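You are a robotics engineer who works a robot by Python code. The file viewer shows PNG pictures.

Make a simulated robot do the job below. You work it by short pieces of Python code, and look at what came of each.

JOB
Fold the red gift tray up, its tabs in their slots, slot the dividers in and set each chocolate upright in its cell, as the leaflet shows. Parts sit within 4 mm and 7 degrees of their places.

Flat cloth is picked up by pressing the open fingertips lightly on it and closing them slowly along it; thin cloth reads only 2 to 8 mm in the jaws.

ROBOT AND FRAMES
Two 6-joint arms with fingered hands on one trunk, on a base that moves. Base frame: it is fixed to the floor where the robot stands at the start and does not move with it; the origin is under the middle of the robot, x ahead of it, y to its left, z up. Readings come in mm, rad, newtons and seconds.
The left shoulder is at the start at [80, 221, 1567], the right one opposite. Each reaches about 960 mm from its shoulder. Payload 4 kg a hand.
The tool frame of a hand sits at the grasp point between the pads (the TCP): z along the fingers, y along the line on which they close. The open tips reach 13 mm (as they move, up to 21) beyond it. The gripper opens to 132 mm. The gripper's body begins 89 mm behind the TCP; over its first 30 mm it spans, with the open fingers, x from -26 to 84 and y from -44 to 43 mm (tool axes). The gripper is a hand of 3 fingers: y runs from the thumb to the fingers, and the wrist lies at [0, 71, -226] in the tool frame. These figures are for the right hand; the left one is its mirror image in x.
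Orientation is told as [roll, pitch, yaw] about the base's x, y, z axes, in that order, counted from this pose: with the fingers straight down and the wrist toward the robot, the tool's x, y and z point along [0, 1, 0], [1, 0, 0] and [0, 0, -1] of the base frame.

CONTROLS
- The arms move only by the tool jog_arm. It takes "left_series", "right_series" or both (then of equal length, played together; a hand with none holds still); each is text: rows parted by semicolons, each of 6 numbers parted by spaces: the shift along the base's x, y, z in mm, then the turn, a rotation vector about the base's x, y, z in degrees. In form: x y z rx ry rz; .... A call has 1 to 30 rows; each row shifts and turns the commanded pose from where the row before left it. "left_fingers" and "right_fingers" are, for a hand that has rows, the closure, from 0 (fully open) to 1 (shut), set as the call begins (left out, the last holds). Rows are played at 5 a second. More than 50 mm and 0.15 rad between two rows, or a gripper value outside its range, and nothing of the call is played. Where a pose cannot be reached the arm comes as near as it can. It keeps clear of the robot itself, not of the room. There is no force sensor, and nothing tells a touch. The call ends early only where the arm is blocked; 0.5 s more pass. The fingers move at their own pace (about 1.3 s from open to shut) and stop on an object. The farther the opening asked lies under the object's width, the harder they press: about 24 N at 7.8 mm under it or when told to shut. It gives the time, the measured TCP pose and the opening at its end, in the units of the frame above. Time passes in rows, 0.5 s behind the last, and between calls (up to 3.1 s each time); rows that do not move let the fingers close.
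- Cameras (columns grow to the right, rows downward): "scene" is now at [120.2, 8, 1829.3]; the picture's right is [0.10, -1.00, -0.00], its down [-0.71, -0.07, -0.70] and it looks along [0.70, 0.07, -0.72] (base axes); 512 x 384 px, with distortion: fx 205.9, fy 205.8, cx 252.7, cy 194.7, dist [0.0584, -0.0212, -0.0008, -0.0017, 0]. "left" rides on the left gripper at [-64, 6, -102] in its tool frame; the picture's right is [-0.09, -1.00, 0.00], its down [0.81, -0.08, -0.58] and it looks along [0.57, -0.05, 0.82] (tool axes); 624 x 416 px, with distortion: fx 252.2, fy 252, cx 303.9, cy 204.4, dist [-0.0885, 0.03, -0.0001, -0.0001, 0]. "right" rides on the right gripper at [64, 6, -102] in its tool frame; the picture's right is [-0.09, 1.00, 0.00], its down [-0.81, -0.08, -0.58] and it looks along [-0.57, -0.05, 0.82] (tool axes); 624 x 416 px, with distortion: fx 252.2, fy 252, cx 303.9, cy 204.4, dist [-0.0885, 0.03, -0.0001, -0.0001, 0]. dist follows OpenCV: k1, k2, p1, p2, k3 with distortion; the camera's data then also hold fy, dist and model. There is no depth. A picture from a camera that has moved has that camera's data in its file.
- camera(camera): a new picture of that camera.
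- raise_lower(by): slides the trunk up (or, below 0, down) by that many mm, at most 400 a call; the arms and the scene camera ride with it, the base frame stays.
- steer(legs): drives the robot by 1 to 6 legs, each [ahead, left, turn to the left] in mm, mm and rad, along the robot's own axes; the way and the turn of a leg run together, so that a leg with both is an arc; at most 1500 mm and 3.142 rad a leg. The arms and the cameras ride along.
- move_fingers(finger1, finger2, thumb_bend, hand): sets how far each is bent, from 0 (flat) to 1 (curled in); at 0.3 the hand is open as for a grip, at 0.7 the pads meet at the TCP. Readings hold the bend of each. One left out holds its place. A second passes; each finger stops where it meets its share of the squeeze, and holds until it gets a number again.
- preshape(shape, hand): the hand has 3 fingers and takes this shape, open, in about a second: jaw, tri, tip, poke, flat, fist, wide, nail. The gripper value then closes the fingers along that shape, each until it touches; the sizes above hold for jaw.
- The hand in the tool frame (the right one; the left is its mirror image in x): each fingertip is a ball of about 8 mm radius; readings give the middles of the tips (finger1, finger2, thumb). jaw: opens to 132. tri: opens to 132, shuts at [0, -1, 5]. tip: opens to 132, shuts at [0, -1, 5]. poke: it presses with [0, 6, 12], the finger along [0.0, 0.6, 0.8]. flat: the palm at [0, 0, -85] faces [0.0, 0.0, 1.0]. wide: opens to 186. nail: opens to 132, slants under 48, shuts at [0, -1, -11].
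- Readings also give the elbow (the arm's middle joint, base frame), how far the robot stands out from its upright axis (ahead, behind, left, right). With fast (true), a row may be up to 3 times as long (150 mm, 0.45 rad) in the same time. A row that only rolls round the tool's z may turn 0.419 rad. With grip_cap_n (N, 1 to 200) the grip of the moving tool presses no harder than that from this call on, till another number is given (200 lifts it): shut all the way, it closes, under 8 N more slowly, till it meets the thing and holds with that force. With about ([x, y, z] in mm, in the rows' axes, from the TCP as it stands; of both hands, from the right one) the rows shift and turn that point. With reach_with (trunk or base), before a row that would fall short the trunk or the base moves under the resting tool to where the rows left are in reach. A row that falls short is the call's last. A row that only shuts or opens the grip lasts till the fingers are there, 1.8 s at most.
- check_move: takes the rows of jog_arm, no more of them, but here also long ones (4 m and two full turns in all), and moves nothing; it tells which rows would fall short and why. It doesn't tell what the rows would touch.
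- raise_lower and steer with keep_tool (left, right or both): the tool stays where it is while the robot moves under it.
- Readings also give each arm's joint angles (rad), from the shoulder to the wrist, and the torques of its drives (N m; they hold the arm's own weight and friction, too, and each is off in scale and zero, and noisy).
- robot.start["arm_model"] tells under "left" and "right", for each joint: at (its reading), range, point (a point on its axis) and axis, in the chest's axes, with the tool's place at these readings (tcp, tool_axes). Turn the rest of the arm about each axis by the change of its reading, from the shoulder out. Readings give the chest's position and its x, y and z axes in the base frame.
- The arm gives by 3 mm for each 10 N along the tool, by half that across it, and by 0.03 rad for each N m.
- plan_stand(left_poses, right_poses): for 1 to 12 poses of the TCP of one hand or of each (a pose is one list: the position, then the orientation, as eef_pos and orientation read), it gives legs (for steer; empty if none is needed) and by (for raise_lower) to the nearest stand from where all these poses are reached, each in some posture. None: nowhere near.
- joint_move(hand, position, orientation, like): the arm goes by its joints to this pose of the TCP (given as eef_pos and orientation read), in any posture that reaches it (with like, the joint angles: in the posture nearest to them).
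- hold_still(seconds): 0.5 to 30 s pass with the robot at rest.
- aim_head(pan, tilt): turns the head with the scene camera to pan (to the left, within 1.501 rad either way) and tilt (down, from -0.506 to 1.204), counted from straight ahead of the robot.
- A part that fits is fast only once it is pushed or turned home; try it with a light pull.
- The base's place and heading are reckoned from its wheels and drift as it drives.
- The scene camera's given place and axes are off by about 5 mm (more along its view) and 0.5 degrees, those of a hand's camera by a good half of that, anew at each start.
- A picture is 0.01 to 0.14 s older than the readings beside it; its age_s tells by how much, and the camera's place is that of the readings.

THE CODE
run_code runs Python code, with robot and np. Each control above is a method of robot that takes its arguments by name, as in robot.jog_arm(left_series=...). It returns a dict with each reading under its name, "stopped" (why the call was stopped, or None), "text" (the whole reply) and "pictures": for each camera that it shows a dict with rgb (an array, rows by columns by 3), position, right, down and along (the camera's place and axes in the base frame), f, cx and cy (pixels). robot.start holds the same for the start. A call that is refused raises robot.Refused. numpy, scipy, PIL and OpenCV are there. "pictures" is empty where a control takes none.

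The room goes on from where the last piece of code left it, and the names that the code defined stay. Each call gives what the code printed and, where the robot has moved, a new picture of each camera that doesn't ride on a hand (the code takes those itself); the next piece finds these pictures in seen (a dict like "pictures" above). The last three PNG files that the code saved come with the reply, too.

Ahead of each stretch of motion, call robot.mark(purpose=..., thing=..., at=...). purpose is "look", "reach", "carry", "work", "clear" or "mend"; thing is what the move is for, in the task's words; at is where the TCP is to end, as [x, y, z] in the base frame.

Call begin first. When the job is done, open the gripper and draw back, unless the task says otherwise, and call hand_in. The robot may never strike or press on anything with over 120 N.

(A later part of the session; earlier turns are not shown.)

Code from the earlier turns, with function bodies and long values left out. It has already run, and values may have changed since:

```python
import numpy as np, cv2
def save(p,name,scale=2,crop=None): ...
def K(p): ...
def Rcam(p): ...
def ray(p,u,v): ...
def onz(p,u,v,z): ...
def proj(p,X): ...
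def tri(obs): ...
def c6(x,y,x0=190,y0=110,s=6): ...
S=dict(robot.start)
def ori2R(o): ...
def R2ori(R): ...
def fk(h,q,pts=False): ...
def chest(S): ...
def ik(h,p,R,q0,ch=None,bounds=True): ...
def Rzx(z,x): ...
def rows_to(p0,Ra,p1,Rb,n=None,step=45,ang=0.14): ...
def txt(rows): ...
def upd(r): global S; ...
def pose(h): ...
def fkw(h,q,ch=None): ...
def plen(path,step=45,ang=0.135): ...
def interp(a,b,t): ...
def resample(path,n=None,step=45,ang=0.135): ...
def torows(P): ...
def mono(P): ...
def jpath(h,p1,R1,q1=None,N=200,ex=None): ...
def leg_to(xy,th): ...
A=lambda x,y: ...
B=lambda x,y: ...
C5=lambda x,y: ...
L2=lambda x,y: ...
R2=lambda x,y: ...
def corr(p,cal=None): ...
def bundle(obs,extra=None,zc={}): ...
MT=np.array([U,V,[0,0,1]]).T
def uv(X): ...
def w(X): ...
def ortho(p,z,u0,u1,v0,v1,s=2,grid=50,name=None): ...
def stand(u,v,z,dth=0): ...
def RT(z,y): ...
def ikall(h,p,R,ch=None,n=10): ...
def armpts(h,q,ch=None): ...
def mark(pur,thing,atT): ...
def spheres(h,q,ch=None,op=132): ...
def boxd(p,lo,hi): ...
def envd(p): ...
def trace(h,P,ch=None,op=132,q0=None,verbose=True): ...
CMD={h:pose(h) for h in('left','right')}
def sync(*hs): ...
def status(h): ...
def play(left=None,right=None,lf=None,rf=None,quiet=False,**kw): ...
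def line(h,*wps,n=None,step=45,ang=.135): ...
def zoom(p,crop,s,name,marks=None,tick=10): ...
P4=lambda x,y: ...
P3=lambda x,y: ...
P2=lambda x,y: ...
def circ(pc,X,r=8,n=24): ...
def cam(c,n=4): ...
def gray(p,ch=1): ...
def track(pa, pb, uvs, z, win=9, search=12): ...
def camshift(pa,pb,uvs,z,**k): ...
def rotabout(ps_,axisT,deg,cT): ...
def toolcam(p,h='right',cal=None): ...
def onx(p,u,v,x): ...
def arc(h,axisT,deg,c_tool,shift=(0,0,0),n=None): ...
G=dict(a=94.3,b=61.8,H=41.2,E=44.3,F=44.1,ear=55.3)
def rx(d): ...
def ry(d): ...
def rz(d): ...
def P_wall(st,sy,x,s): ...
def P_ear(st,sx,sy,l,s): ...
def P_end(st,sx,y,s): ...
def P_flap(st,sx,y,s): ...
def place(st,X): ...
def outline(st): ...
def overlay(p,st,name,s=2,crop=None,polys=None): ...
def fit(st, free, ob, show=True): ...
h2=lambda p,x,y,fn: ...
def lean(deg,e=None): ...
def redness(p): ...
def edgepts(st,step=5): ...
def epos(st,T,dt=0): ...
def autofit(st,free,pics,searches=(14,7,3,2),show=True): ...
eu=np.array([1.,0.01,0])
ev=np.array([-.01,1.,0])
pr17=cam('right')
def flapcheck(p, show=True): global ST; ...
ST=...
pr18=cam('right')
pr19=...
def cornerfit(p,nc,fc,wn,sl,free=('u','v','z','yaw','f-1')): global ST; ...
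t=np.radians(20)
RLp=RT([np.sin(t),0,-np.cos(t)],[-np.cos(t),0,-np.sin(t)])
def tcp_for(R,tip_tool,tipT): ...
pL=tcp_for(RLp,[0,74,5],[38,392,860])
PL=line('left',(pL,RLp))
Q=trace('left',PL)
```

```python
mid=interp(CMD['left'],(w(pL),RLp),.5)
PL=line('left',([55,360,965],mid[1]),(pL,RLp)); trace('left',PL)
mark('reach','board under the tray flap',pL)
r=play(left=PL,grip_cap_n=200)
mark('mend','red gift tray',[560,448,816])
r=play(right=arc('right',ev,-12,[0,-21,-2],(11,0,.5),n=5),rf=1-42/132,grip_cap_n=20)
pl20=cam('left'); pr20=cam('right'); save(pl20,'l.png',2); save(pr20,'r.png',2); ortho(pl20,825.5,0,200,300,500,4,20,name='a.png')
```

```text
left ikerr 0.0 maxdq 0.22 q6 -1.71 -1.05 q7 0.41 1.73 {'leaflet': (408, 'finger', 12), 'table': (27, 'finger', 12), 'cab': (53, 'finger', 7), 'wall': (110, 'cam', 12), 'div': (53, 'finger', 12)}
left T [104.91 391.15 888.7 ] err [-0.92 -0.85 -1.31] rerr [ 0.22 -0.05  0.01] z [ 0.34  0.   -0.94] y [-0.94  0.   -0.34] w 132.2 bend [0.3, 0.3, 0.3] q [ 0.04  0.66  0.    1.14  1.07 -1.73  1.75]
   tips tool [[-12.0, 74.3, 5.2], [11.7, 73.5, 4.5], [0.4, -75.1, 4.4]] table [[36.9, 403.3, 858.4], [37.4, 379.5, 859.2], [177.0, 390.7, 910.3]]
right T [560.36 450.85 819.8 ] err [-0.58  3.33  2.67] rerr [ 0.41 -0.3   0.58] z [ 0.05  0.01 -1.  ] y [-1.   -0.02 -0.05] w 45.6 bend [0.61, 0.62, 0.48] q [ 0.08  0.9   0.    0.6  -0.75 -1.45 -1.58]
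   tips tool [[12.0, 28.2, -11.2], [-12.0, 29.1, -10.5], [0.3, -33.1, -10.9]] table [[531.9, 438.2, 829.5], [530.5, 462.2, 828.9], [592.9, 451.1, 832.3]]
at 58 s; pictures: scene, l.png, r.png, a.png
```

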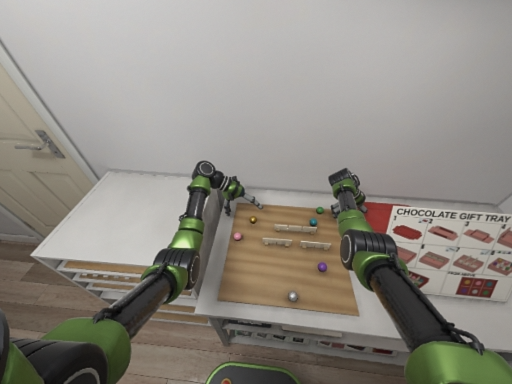

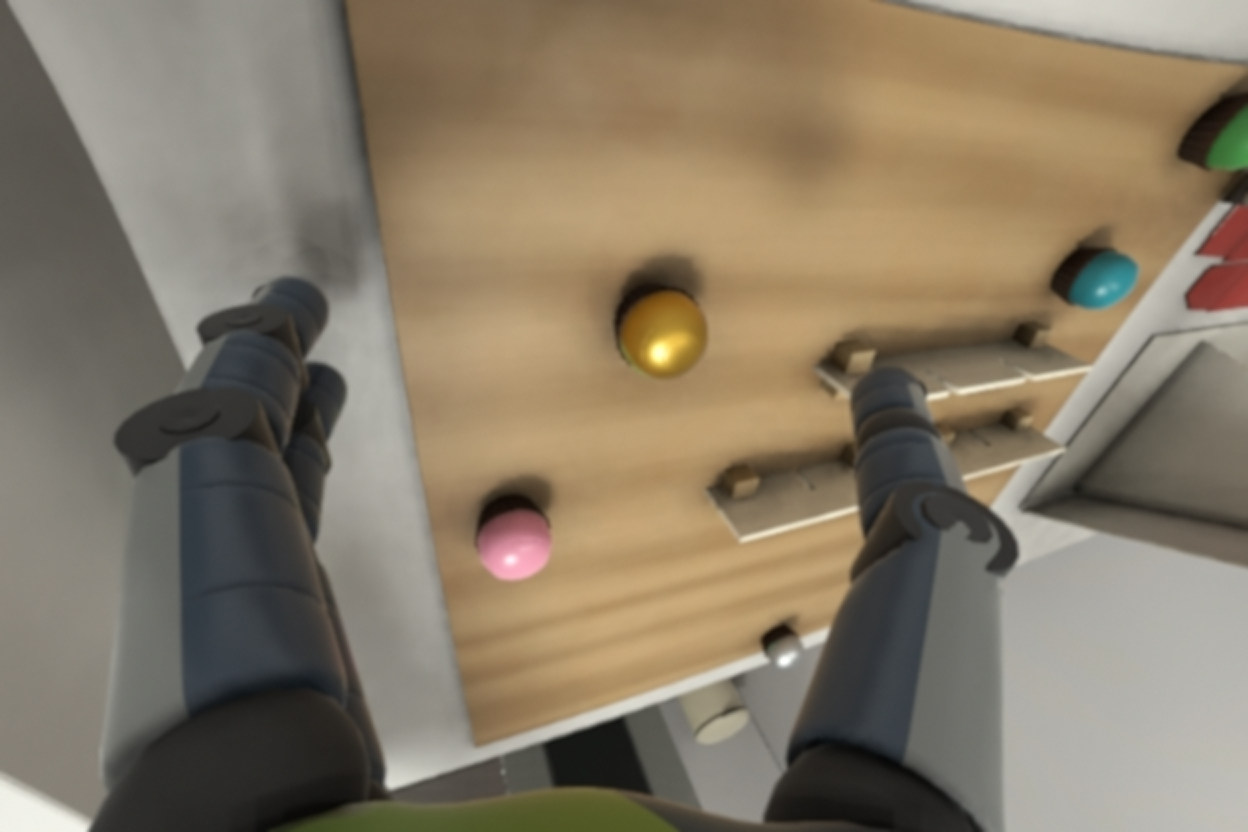

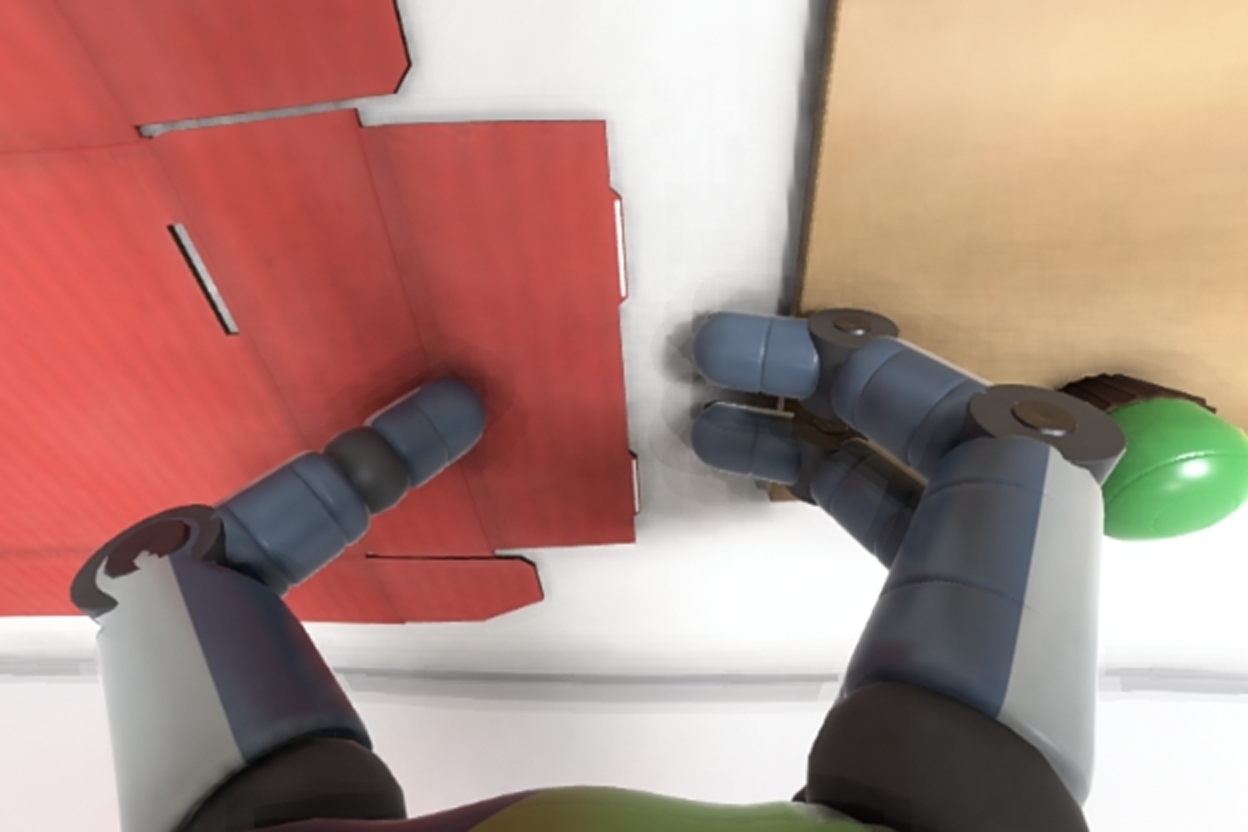

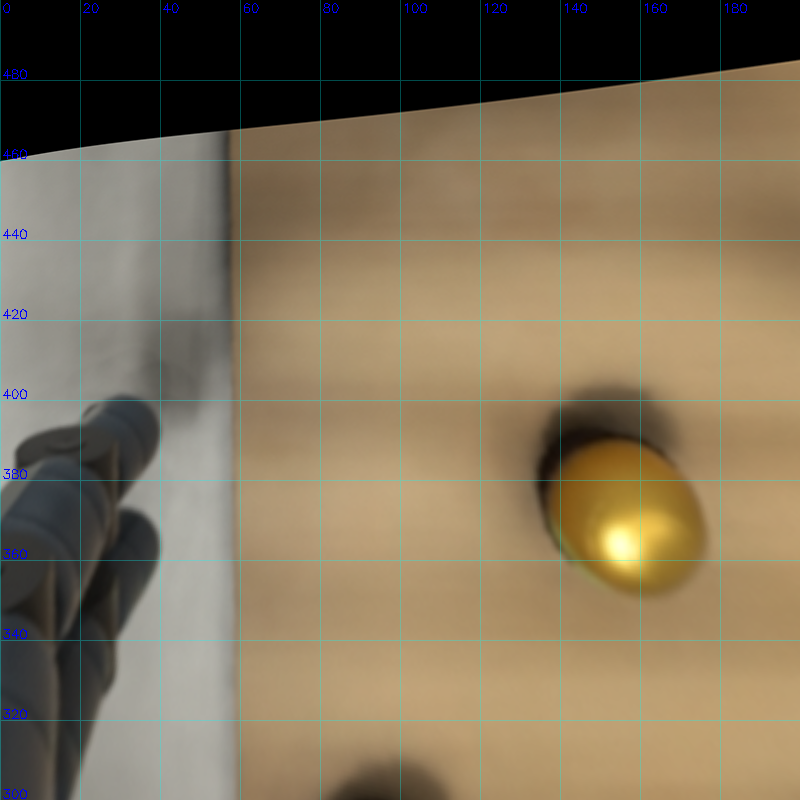

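```python
cornerfit(pr20,(605,120),(634,542),(356,109),(239,332))
mark('work','red gift tray',[555,448,822])
r=play(right=line('right',uv(CMD['right'][0])+[-4.5,0,0],n=4),rf=1-24/132,grip_cap_n=8)
pr21=cam('right'); save(pr21,'a.png',2)
```

```text
{'u': 734.5, 'v': 451.9, 'z': 820.1, 'yaw': 0.2, 'f-1': 0.8} res [0.2 0.1 0.1 0.1]
edge [551.76 451.31 820.68] crease [595.86 451.45 820.09]
right T [554.69 450.34 818.2 ] err [-1.75  2.83  1.07] rerr [0.05 0.21 0.11] z [ 0.04  0.   -1.  ] y [-1.   -0.01 -0.04] w 22.9 bend [0.7, 0.7, 0.48] q [ 0.08  0.9   0.    0.59 -0.74 -1.46 -1.57]
   tips tool [[12.2, 18.2, -11.8], [-11.5, 18.0, -12.2], [0.7, -18.7, -14.1]] table [[536.2, 437.9, 829.3], [536.1, 461.6, 829.7], [572.8, 449.8, 833.0]]
at 59 s; pictures: scene, a.png
```

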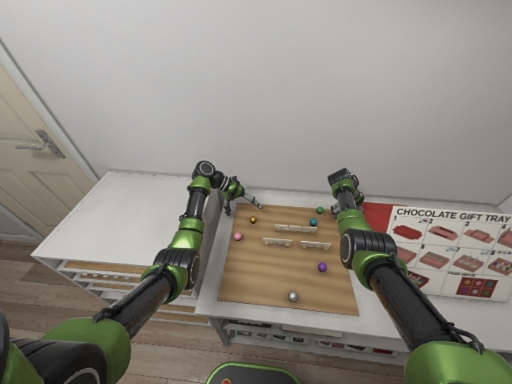

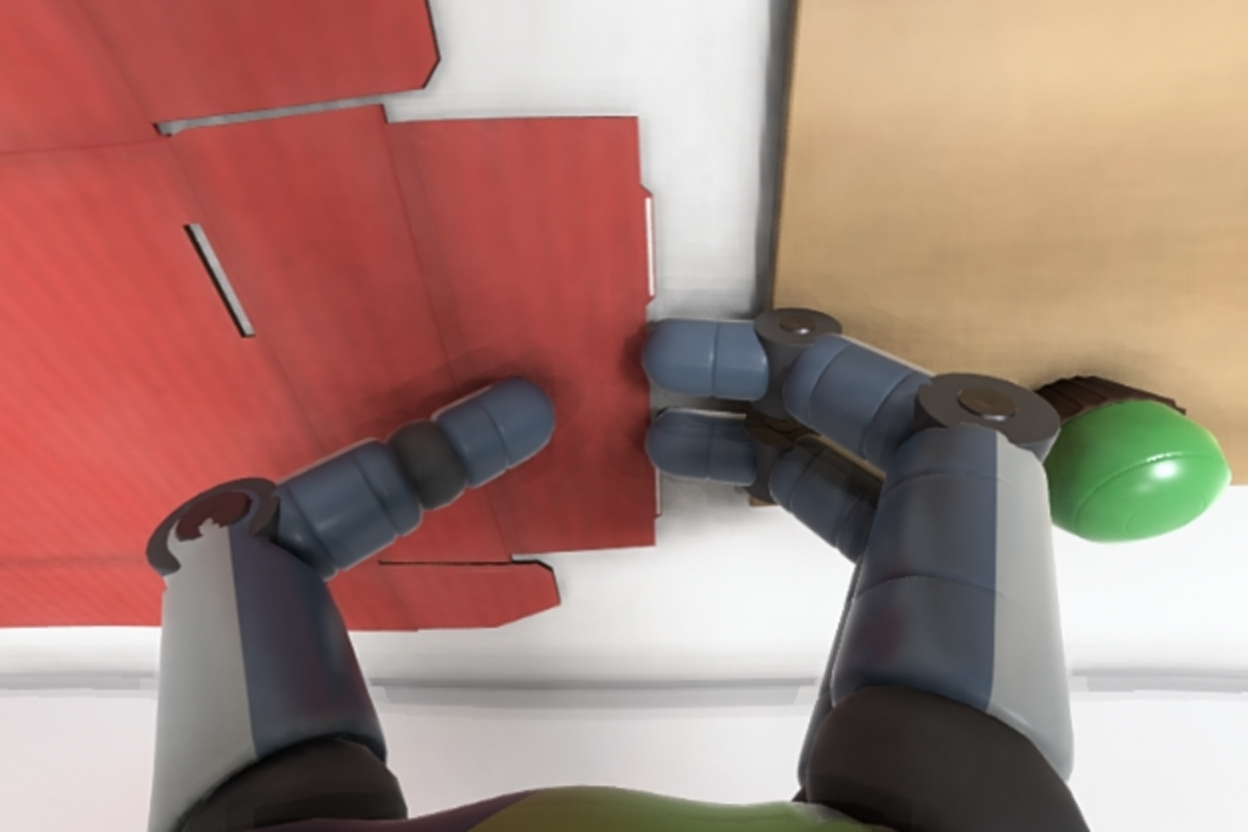

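```python
cornerfit(pr21,(637,116),(654,545),(383,104),(256,335),('u','v','z','yaw'))
e=place(ST,P_flap(ST,-1,0,G['F'])); p0=uv(CMD['right'][0]); ut=e[0]+25.3
mark('mend','red gift tray',[ut,447.5,816.5])
r=play(right=line('right',p0+[0,0,11],n=2),quiet=True)
r=play(right=line('right',[ut,447.5,827],n=3)+[(w([ut,447.5,z]),CMD['right'][1]) for z in(823,819.5,816.5)],rf=1-47.5/132,grip_cap_n=20)
pr22=cam('right'); save(pr22,'a.png',2)
```

```text
{'u': 724.0, 'v': 451.5, 'z': 820.4, 'yaw': 0.0} res [0.3 0.5 0.4 0.5]
edge [541.3  451.38 820.97] crease [585.4  451.41 820.39]
right T [565.28 448.77 819.3 ] err [-1.33  1.27  2.8 ] rerr [-0.17 -0.31 -0.07] z [ 0.05 -0.   -1.  ] y [-1.   -0.01 -0.05] w 47.3 bend [0.6, 0.6, 0.48] q [ 0.09  0.91  0.    0.57 -0.75 -1.44 -1.57]
   tips tool [[11.9, 31.5, -11.1], [-12.0, 31.0, -11.0], [0.5, -32.8, -11.8]] table [[533.4, 436.6, 828.9], [533.7, 460.5, 828.7], [597.5, 448.6, 832.7]]
at 62 s; pictures: scene, a.png
```

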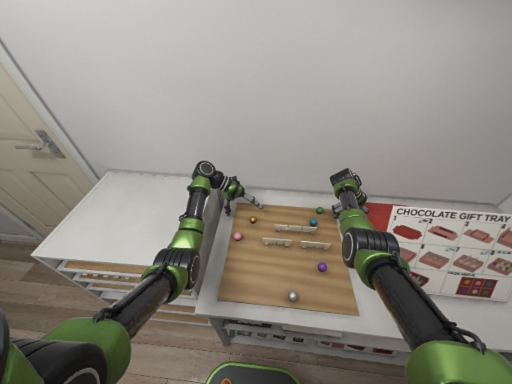

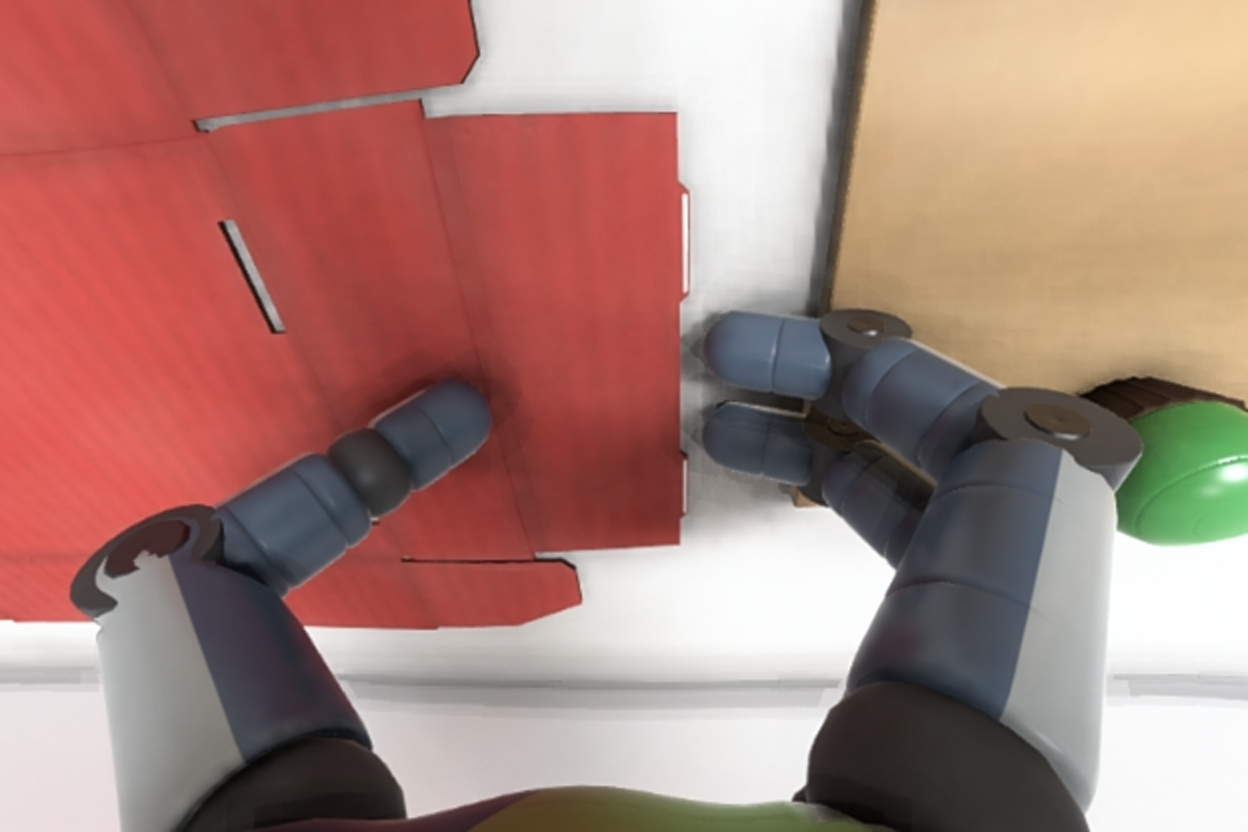

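```python
mark('work','red gift tray',[566,448,822])
r=play(right=line('right',uv(CMD['right'][0])+[.5,0,0],n=3),rf=1-29/132,grip_cap_n=7,quiet=True); print(S['right_grip_width'])
P=arc('right',ev,13.5,[0,-26,-2],(0,0,-.5),n=6)
r=play(right=P,left=line('left',uv(CMD['left'][0])+[9,0,-30],n=6),grip_cap_n=6)
pr23=cam('right'); save(pr23,'a.png',2); pl23=cam('left'); save(pl23,'l.png',2)
```

```text
34.9
left T [113.29 392.94 859.7 ] err [-1.53  0.94 -0.31] rerr [0.11 0.06 0.03] z [ 0.34  0.   -0.94] y [-0.94  0.   -0.34] w 132.2 bend [0.3, 0.3, 0.3] q [ 0.02  0.65  0.    1.06  1.06 -1.67  1.68]
   tips tool [[-12.0, 74.3, 5.2], [11.7, 73.5, 4.5], [0.4, -75.1, 4.4]] table [[45.2, 405.0, 829.5], [45.7, 381.3, 830.4], [185.4, 392.5, 881.2]]
right T [566.39 450.07 822.7 ] err [-0.7   2.57  0.57] rerr [ 0.11 -0.11  0.08] z [-0.19 -0.   -0.98] y [-0.98 -0.01  0.19] w 30.9 bend [0.65, 0.65, 0.48] q [ 0.17  0.93  0.    0.58 -0.51 -1.43 -1.7 ]
   tips tool [[11.6, 23.4, -10.0], [-11.9, 23.2, -10.1], [0.3, -22.2, -14.2]] table [[545.4, 438.2, 836.9], [545.4, 461.7, 837.0], [590.9, 450.0, 832.5]]
at 66 s; pictures: scene, a.png, l.png
```

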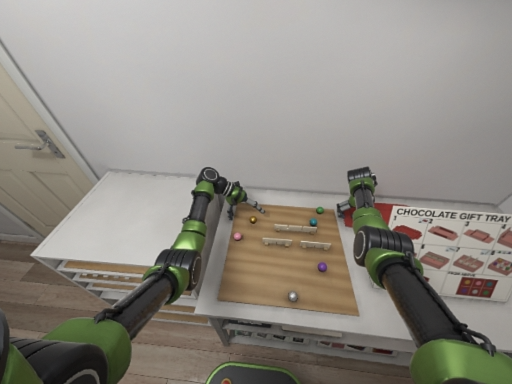

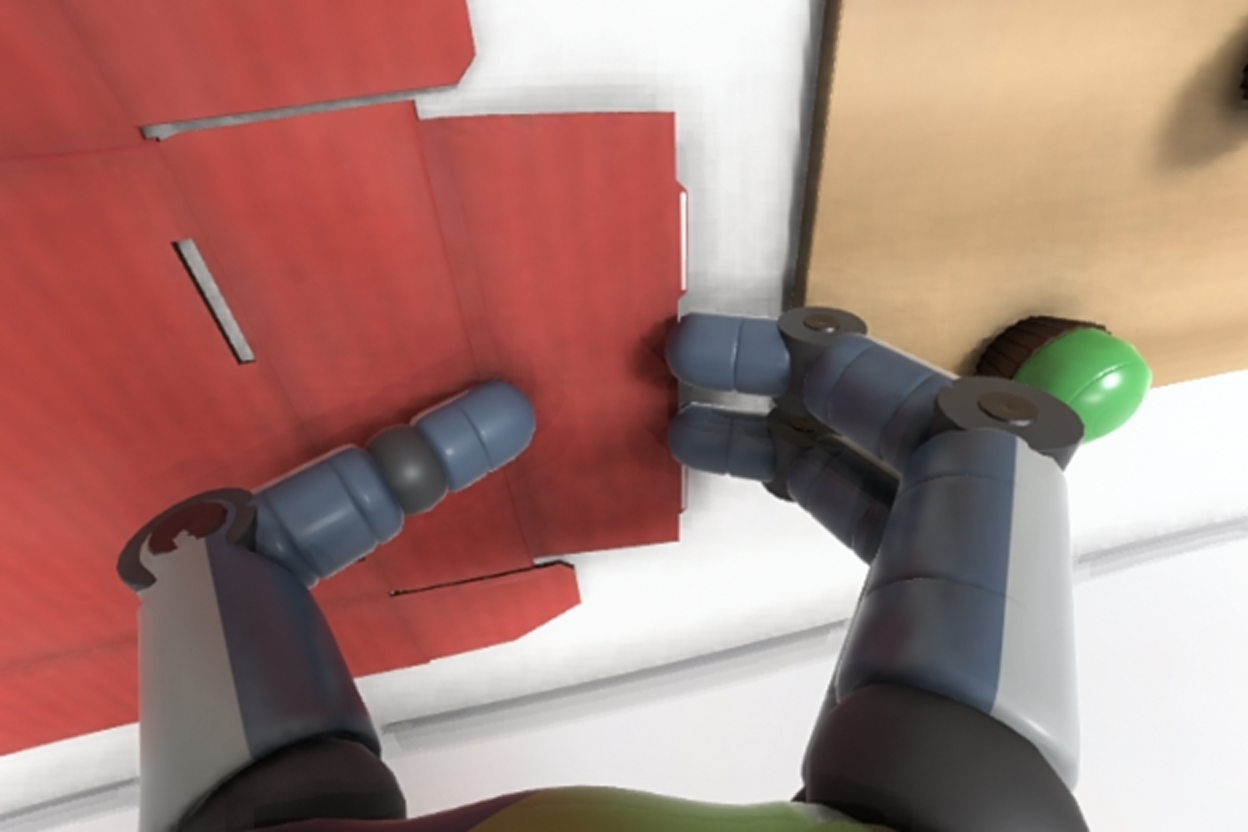

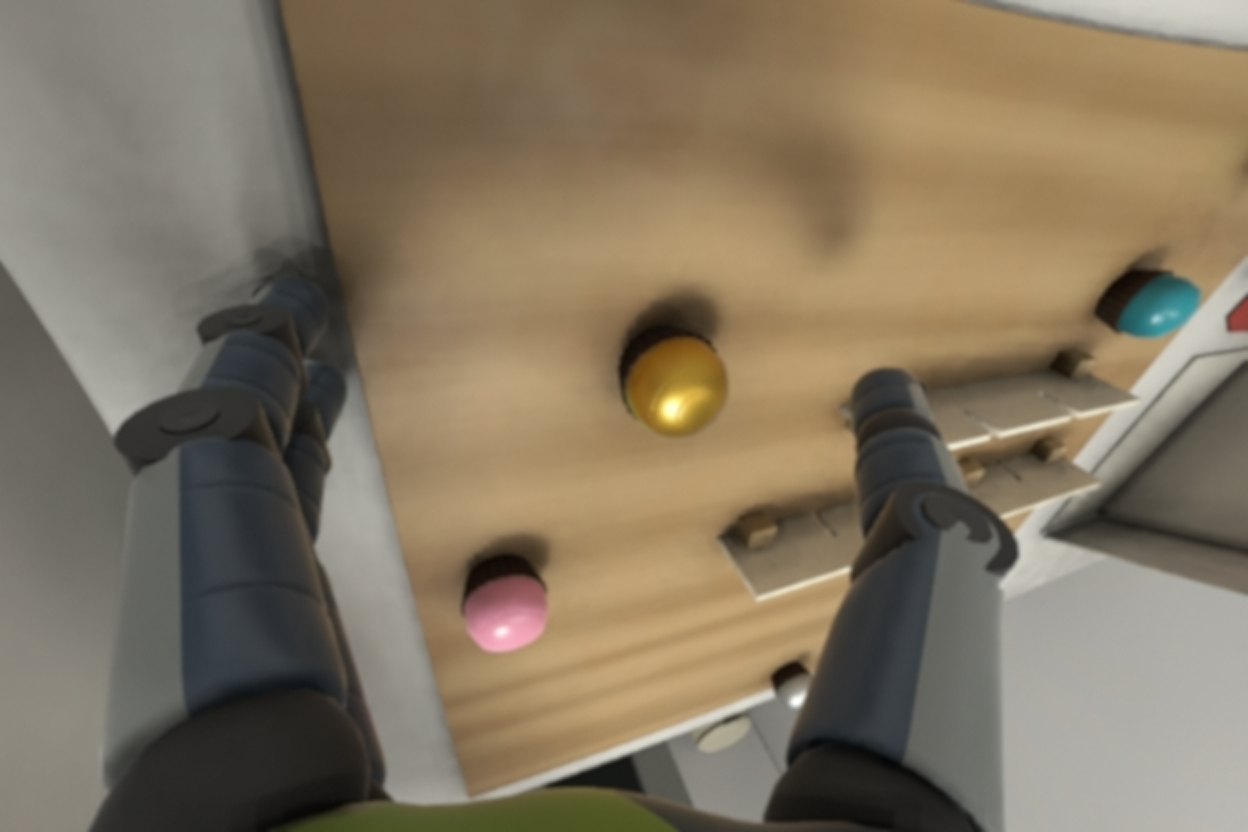

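```python
cornerfit(pr23,(674,112),(678,541),(414,101),(255,360))
print('board edge',uv(onz(corr(pr23),830/2,100/2,825.5)),uv(onz(corr(pr23),806/2,300/2,825.5)))
zoom(pr23,(200,130,440,290),6,'c.png')
```

```text
{'u': 728.4, 'v': 452.4, 'z': 820.0, 'yaw': 0.5, 'f-1': 10.4} res [0.2 0.1 0.4 0.3]
edge [546.43 450.91 827.9 ] crease [589.81 451.27 819.95]
board edge [515.96 396.07 825.5 ] [515.15 436.19 825.5 ]
at 66 s; pictures: c.png
```

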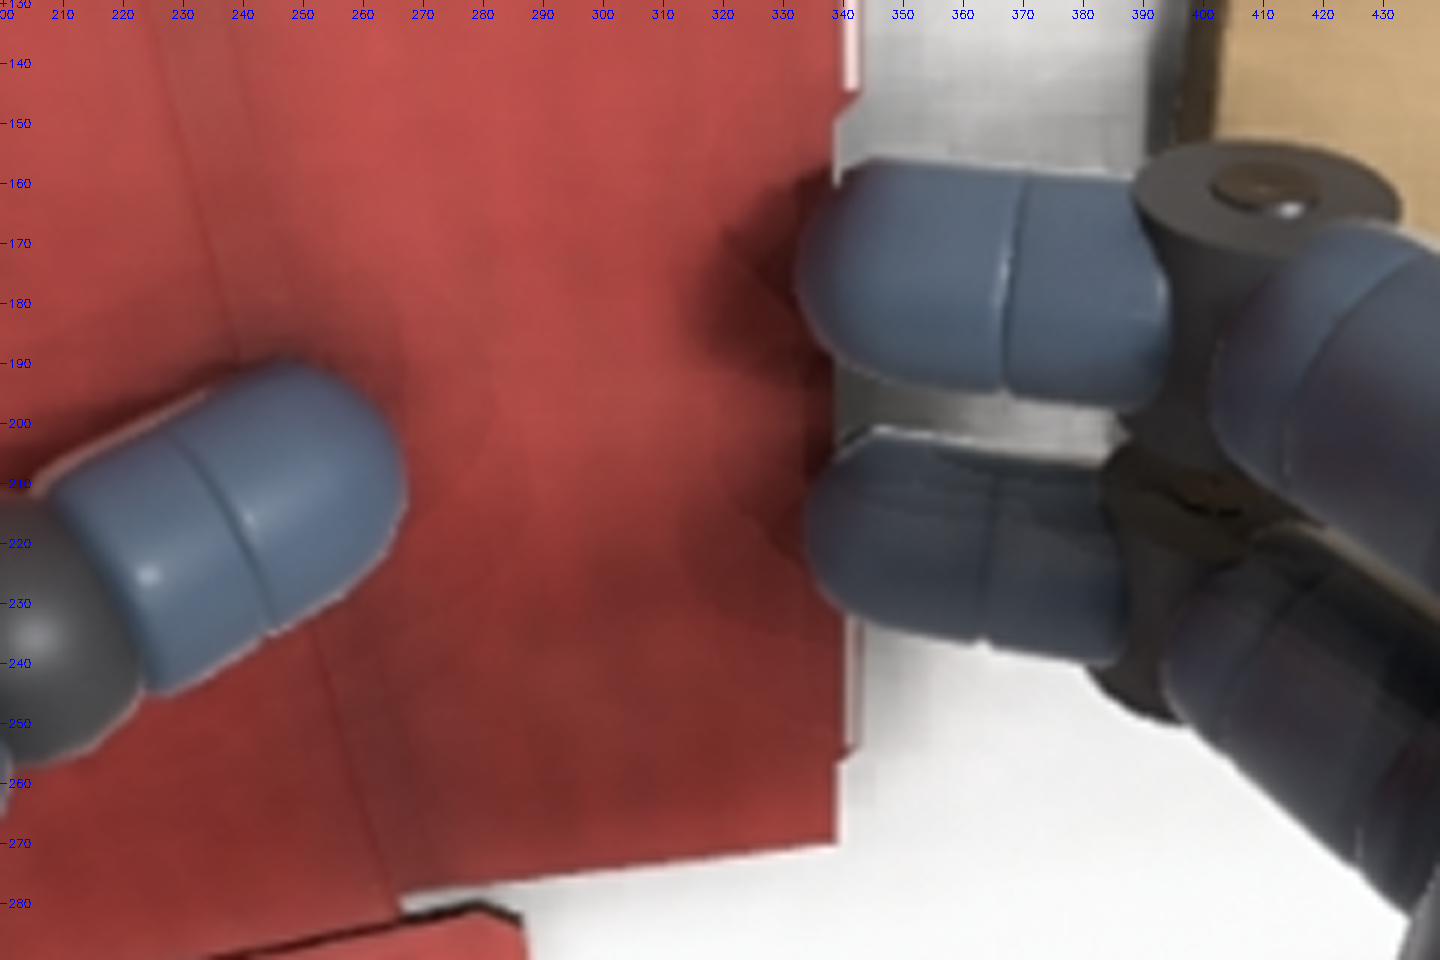

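```python
pl_=uv(CMD['left'][0])+[36,0,0]
mark('work','board under the tray flap',pl_)
r=play(left=line('left',pl_,n=8))
pr24=cam('right'); save(pr24,'a.png',2); status('right'); ps24=cam('scene'); ortho(ps24,841,0,700,0,600,1.5,name='s.png')
```

```text
left T [150.5 394.9 860.6] err [-0.33  2.9   0.59] rerr [0.22 0.29 0.07] z [ 0.34  0.   -0.94] y [-0.94  0.   -0.34] w 131.1 bend [0.31, 0.31, 0.3] q [-0.04  0.66  0.    1.07  1.04 -1.62  1.71]
   tips tool [[-12.1, 73.6, 4.7], [12.0, 73.7, 6.0], [0.4, -75.1, 4.4]] table [[82.8, 407.0, 831.4], [83.2, 382.9, 830.1], [222.7, 394.5, 881.8]]
right T [566.47 450.12 822.6 ] err [-0.61  2.62  0.47] rerr [ 0.11 -0.11  0.08] z [-0.19 -0.   -0.98] y [-0.98 -0.01  0.19] w 30.9 bend [0.65, 0.65, 0.48] q [ 0.17  0.94  0.    0.57 -0.51 -1.43 -1.69]
   tips tool [[11.6, 23.4, -10.0], [-11.9, 23.2, -10.1], [0.3, -22.2, -14.2]] table [[545.5, 438.2, 836.8], [545.5, 461.7, 836.9], [591.0, 450.1, 832.4]]
at 68 s; pictures: scene, a.png, s.png
```

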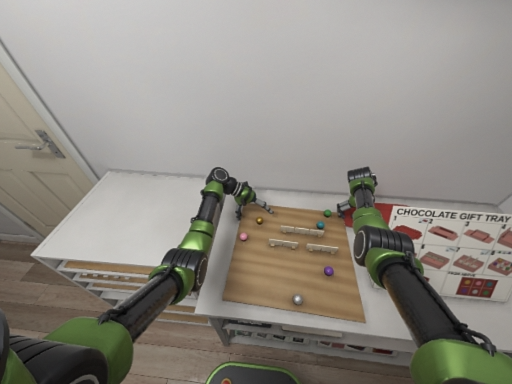

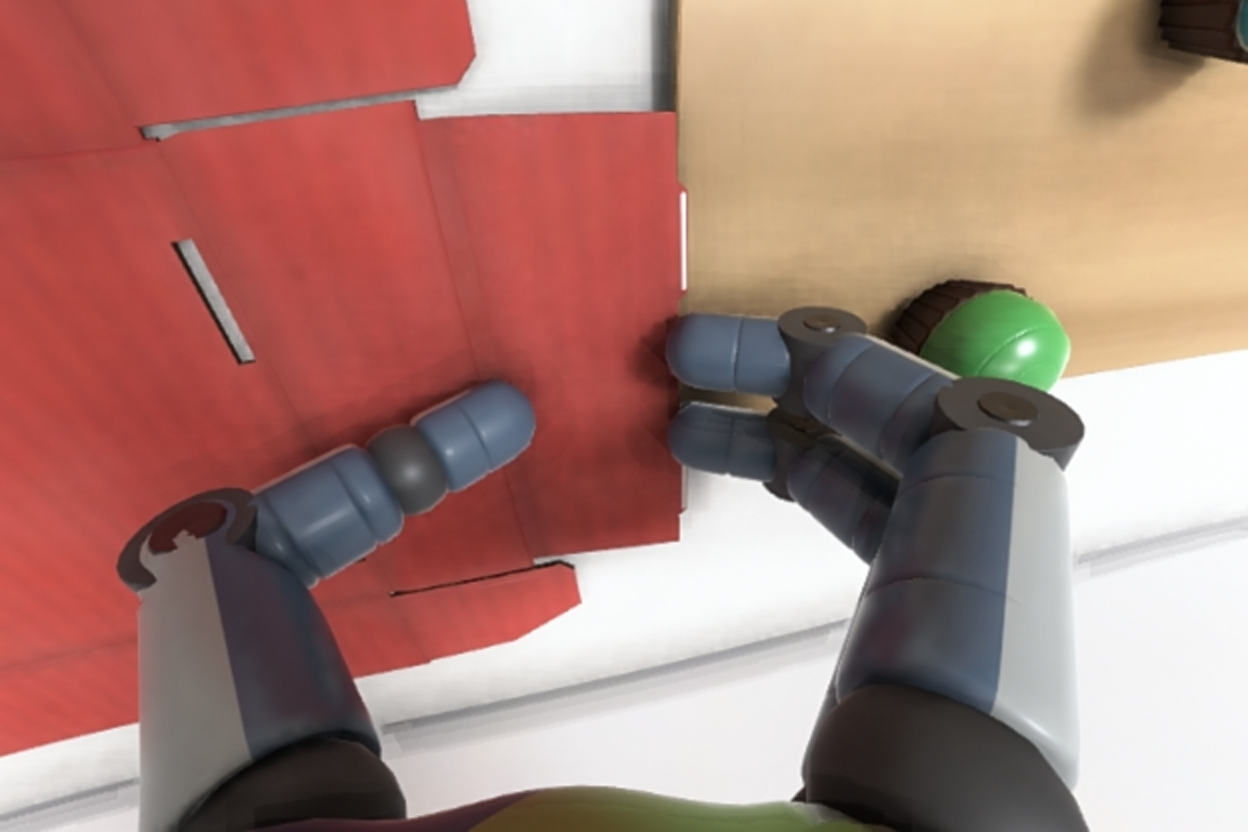

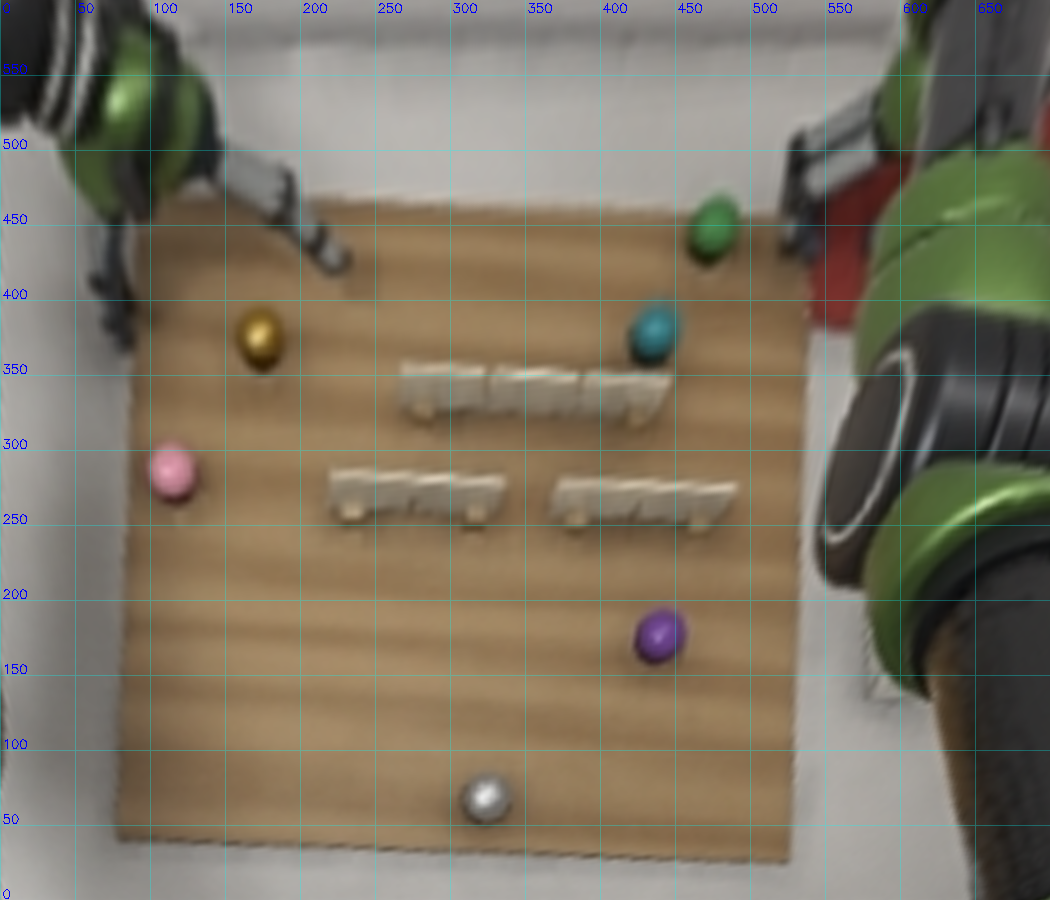

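```python
r=play(left=line('left',uv(CMD['left'][0])+[4,0,0],n=1),quiet=True)
mark('work','red gift tray',[540,448,828])
r=play(right=arc('right',ev,5,[0,-23,-4],(-10,0,0),n=4),quiet=True)
r=play(right=arc('right',ev,3,[0,-30,-4],(-17,0,-1),n=2),rf=1-47.5/132,grip_cap_n=25)
pr25=cam('right'); save(pr25,'a.png',2)
```

```text
right T [544.49 450.18 828.  ] err [4.   2.68 3.28] rerr [ 0.06 -0.72 -0.08] z [-0.31 -0.   -0.95] y [-0.95 -0.01  0.31] w 47.2 bend [0.59, 0.59, 0.48] q [ 0.18  0.95  0.    0.57 -0.38 -1.45 -1.72]
   tips tool [[12.0, 31.2, -10.2], [-10.9, 31.8, -11.4], [-0.3, -32.9, -13.1]] table [[518.2, 437.9, 847.5], [517.8, 460.8, 848.8], [579.8, 450.8, 830.1]]
at 71 s; pictures: scene, a.png
```

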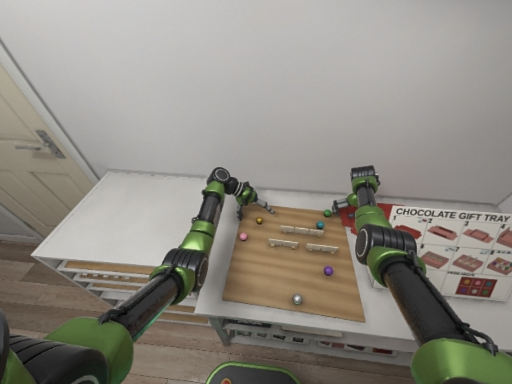

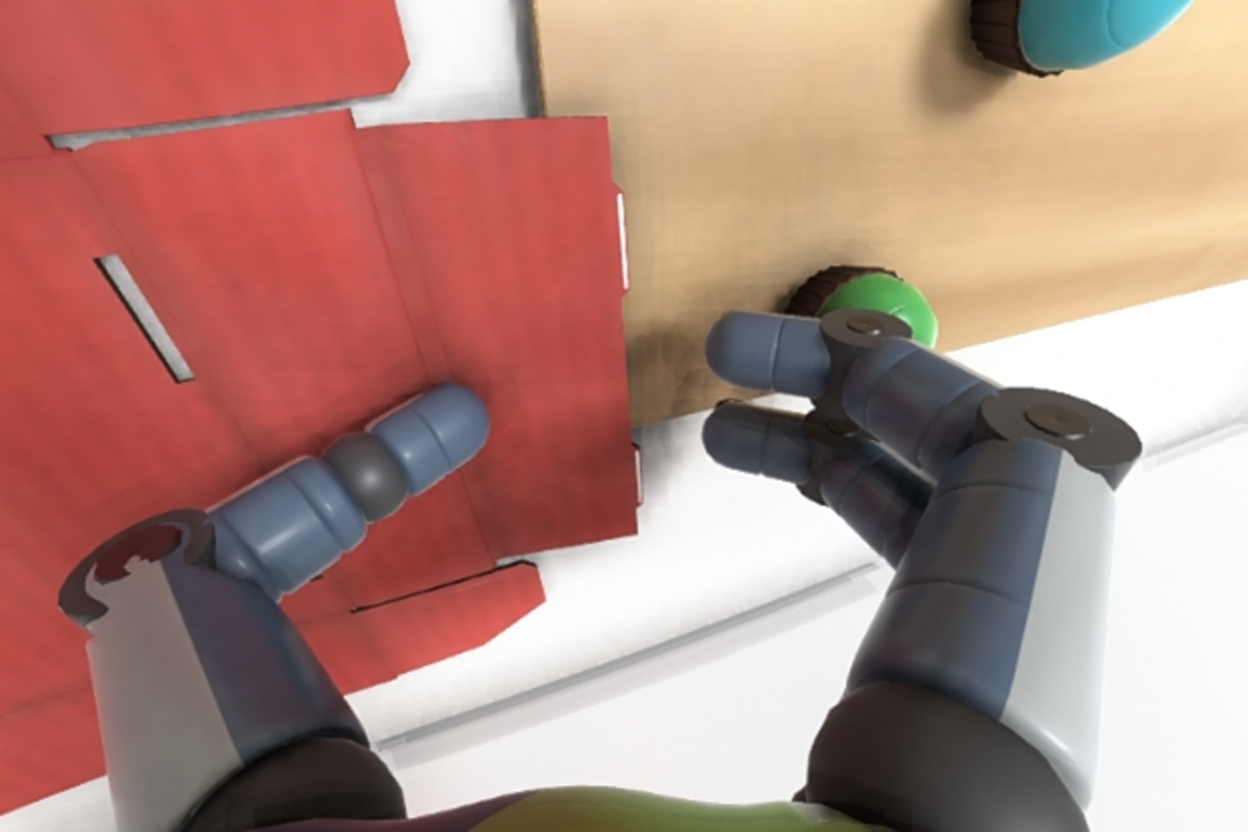

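```python
cornerfit(pr25,(608,116),(637,535),(351,110),(196,379))
be=[uv(onz(corr(pr25),538/2,20/2,825.5)),uv(onz(corr(pr25),546/2,112/2,825.5))];print(be)
cr=place(ST,P_flap(ST,-1,0,0))
OFF={'right':np.array([-2,1.8,-3.]),'left':np.array([-1,0.5,-.5])}
def tip_pose(h,R,tip_tool,tipT): return tcp_for(R,tip_tool,tipT)-OFF[h],R
eu=np.array([1.,0,0]);ev=np.array([0,1.,0])
TH_=[0,-32.5,-11.5]
A1=tip_pose('right',lean(22),TH_,[579,449.5,836]); A2=tip_pose('right',lean(27),TH_,[cr[0]+9,448,836]); A3=tip_pose('right',lean(27),TH_,[cr[0]+9,448,824.5])
d=cr[0]-551.5-5; print('drag',d)
A4=(A3[0]-[d,0,0],A3[1])
P=line('right',A1,n=2);c0=CMD['right']
def chain(h,*segs):
    c0=CMD[h];P=[c0]
    for wp,n in segs:
        CMD[h]=P[-1];P+=line(h,wp,n=n)[1:]
    CMD[h]=c0;return P
P=chain('right',(A1,2),(A2,2),(A3,3),(A4,7)); trace('right',P,op=47)
```

```text
{'u': 716.4, 'v': 451.7, 'z': 820.1, 'yaw': 0.1, 'f-1': 13.1} res [0.4 0.8 0.3 0.7]
edge [534.83 451.29 830.15] crease [577.78 451.4  820.12]
[array([544.33, 380.74, 825.5 ]), array([544.97, 394.56, 825.5 ])]
drag 21.278114452114664
right ikerr 1.2 maxdq 0.11 q6 -1.44 -1.2 q7 -1.78 -1.7 {'leaflet': (-1, 'fore', 4), 'table': (-8, 'finger', 0), 'cab': (535, 'upper', 0), 'wall': (88, 'fore', 0), 'div': (74, 'finger', 14)}
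at 71 s; pictures: none, as the robot has not moved
```

```python
A1=tip_pose('right',lean(19),TH_,[578,449.5,835]); A2=tip_pose('right',lean(19),TH_,[cr[0]+9,448,835]); A3=tip_pose('right',lean(19),TH_,[cr[0]+9,448,824.5])
A4=tip_pose('right',lean(25),TH_,[cr[0]+9-27,448,824])
P=chain('right',(A1,2),(A2,1),(A3,2),(A4,7)); trace('right',P,op=47)
mark('work','red gift tray',A4[0])
r=play(right=P)
pr26=cam('right'); save(pr26,'a.png',2)
```

```text
right ikerr 0.0 maxdq 0.04 q6 -1.45 -1.4 q7 -1.73 -1.7 {'leaflet': (14, 'fore', 3), 'table': (-8, 'finger', 0), 'cab': (535, 'upper', 0), 'wall': (88, 'fore', 0), 'div': (71, 'finger', 12)}
right T [531.44 449.82 833.8 ] err [3.98 3.62 3.49] rerr [ 0.16 -1.34 -0.14] z [-0.4   0.   -0.92] y [-0.92  0.    0.4 ] w 47.2 bend [0.59, 0.59, 0.48] q [ 0.2   0.96  0.    0.57 -0.28 -1.47 -1.74]
   tips tool [[12.0, 31.2, -10.2], [-10.9, 31.8, -11.4], [-0.2, -33.9, -12.5]] table [[506.9, 437.8, 855.6], [506.9, 460.7, 857.0], [567.5, 449.9, 831.6]]
at 74 s; pictures: scene, a.png
```

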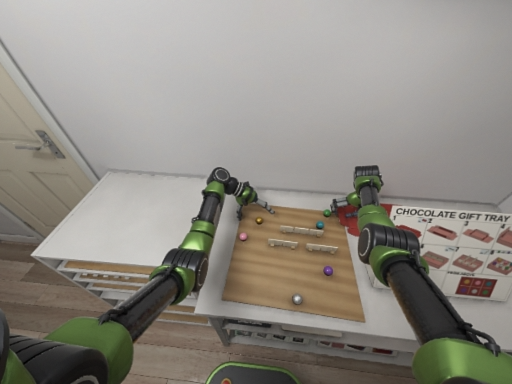

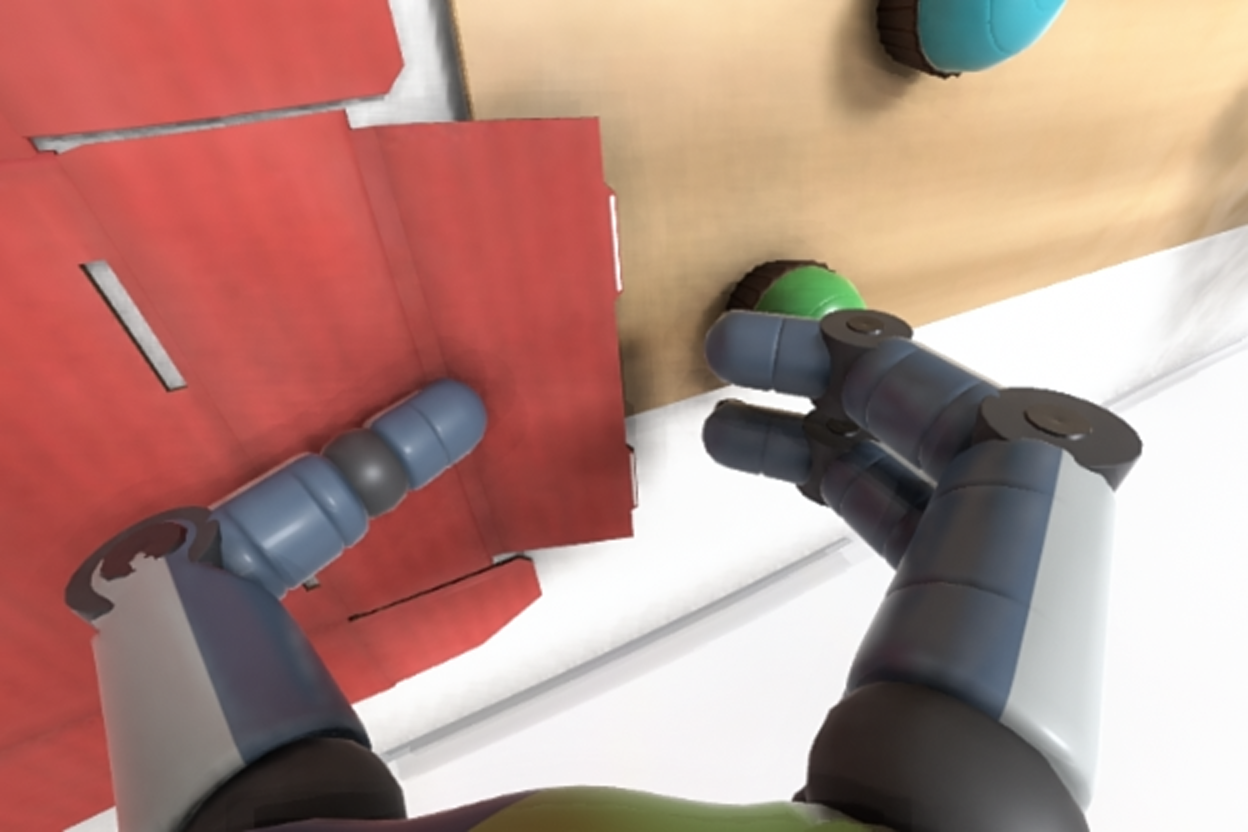

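```python
cornerfit(pr26,(598,117),(633,536),(345,110),(187,387))
print([uv(onz(corr(pr26),x/2,y/2,825.5)) for x,y in((457,20),(471,116),(640,415),(900,337))], 'ear',uv(onz(corr(pr26),403/2,64/2,820.5)))
print('green',uv(tri([(corr(pr25),880/2,322/2),(corr(pr24),995/2,345/2)])[0]), uv(onz(corr(pr24),995/2,345/2,843)))
zoom(pr26,(150,30,400,300),5,'c.png'); status('left'); print(S['right_joint torques'])
```

```text
{'u': 704.6, 'v': 450.1, 'z': 819.4, 'yaw': -0.3, 'f-1': 21.3} res [0.2 0.6 0.7 0.8]
edge [524.91 450.91 835.44] crease [565.99 450.72 819.4 ]
[array([544.08, 379.05, 825.5 ]), array([545.01, 393.38, 825.5 ]), array([515.97, 470.97, 825.5 ]), array([413.63, 475.83, 825.5 ])] ear [553.94 384.12 820.5 ]
green [457.1  455.59 827.28] [476.82 445.03 843.  ]
left T [156.73 391.49 862.8 ] err [ 1.9  -0.51  2.79] rerr [0.27 0.35 0.15] z [ 0.34  0.01 -0.94] y [-0.94 -0.   -0.34] w 131.8 bend [0.29, 0.29, 0.3] q [-0.05  0.66  0.    1.07  1.04 -1.61  1.72]
   tips tool [[-12.6, 75.1, 5.4], [11.8, 75.2, 5.7], [0.4, -75.1, 4.4]] table [[87.8, 404.1, 832.5], [87.9, 379.7, 832.1], [228.9, 391.2, 883.9]]
[-6.35, 11.57, -0.83, -1.24, 1.99, 0.03, -0.2]
at 74 s; pictures: c.png
```

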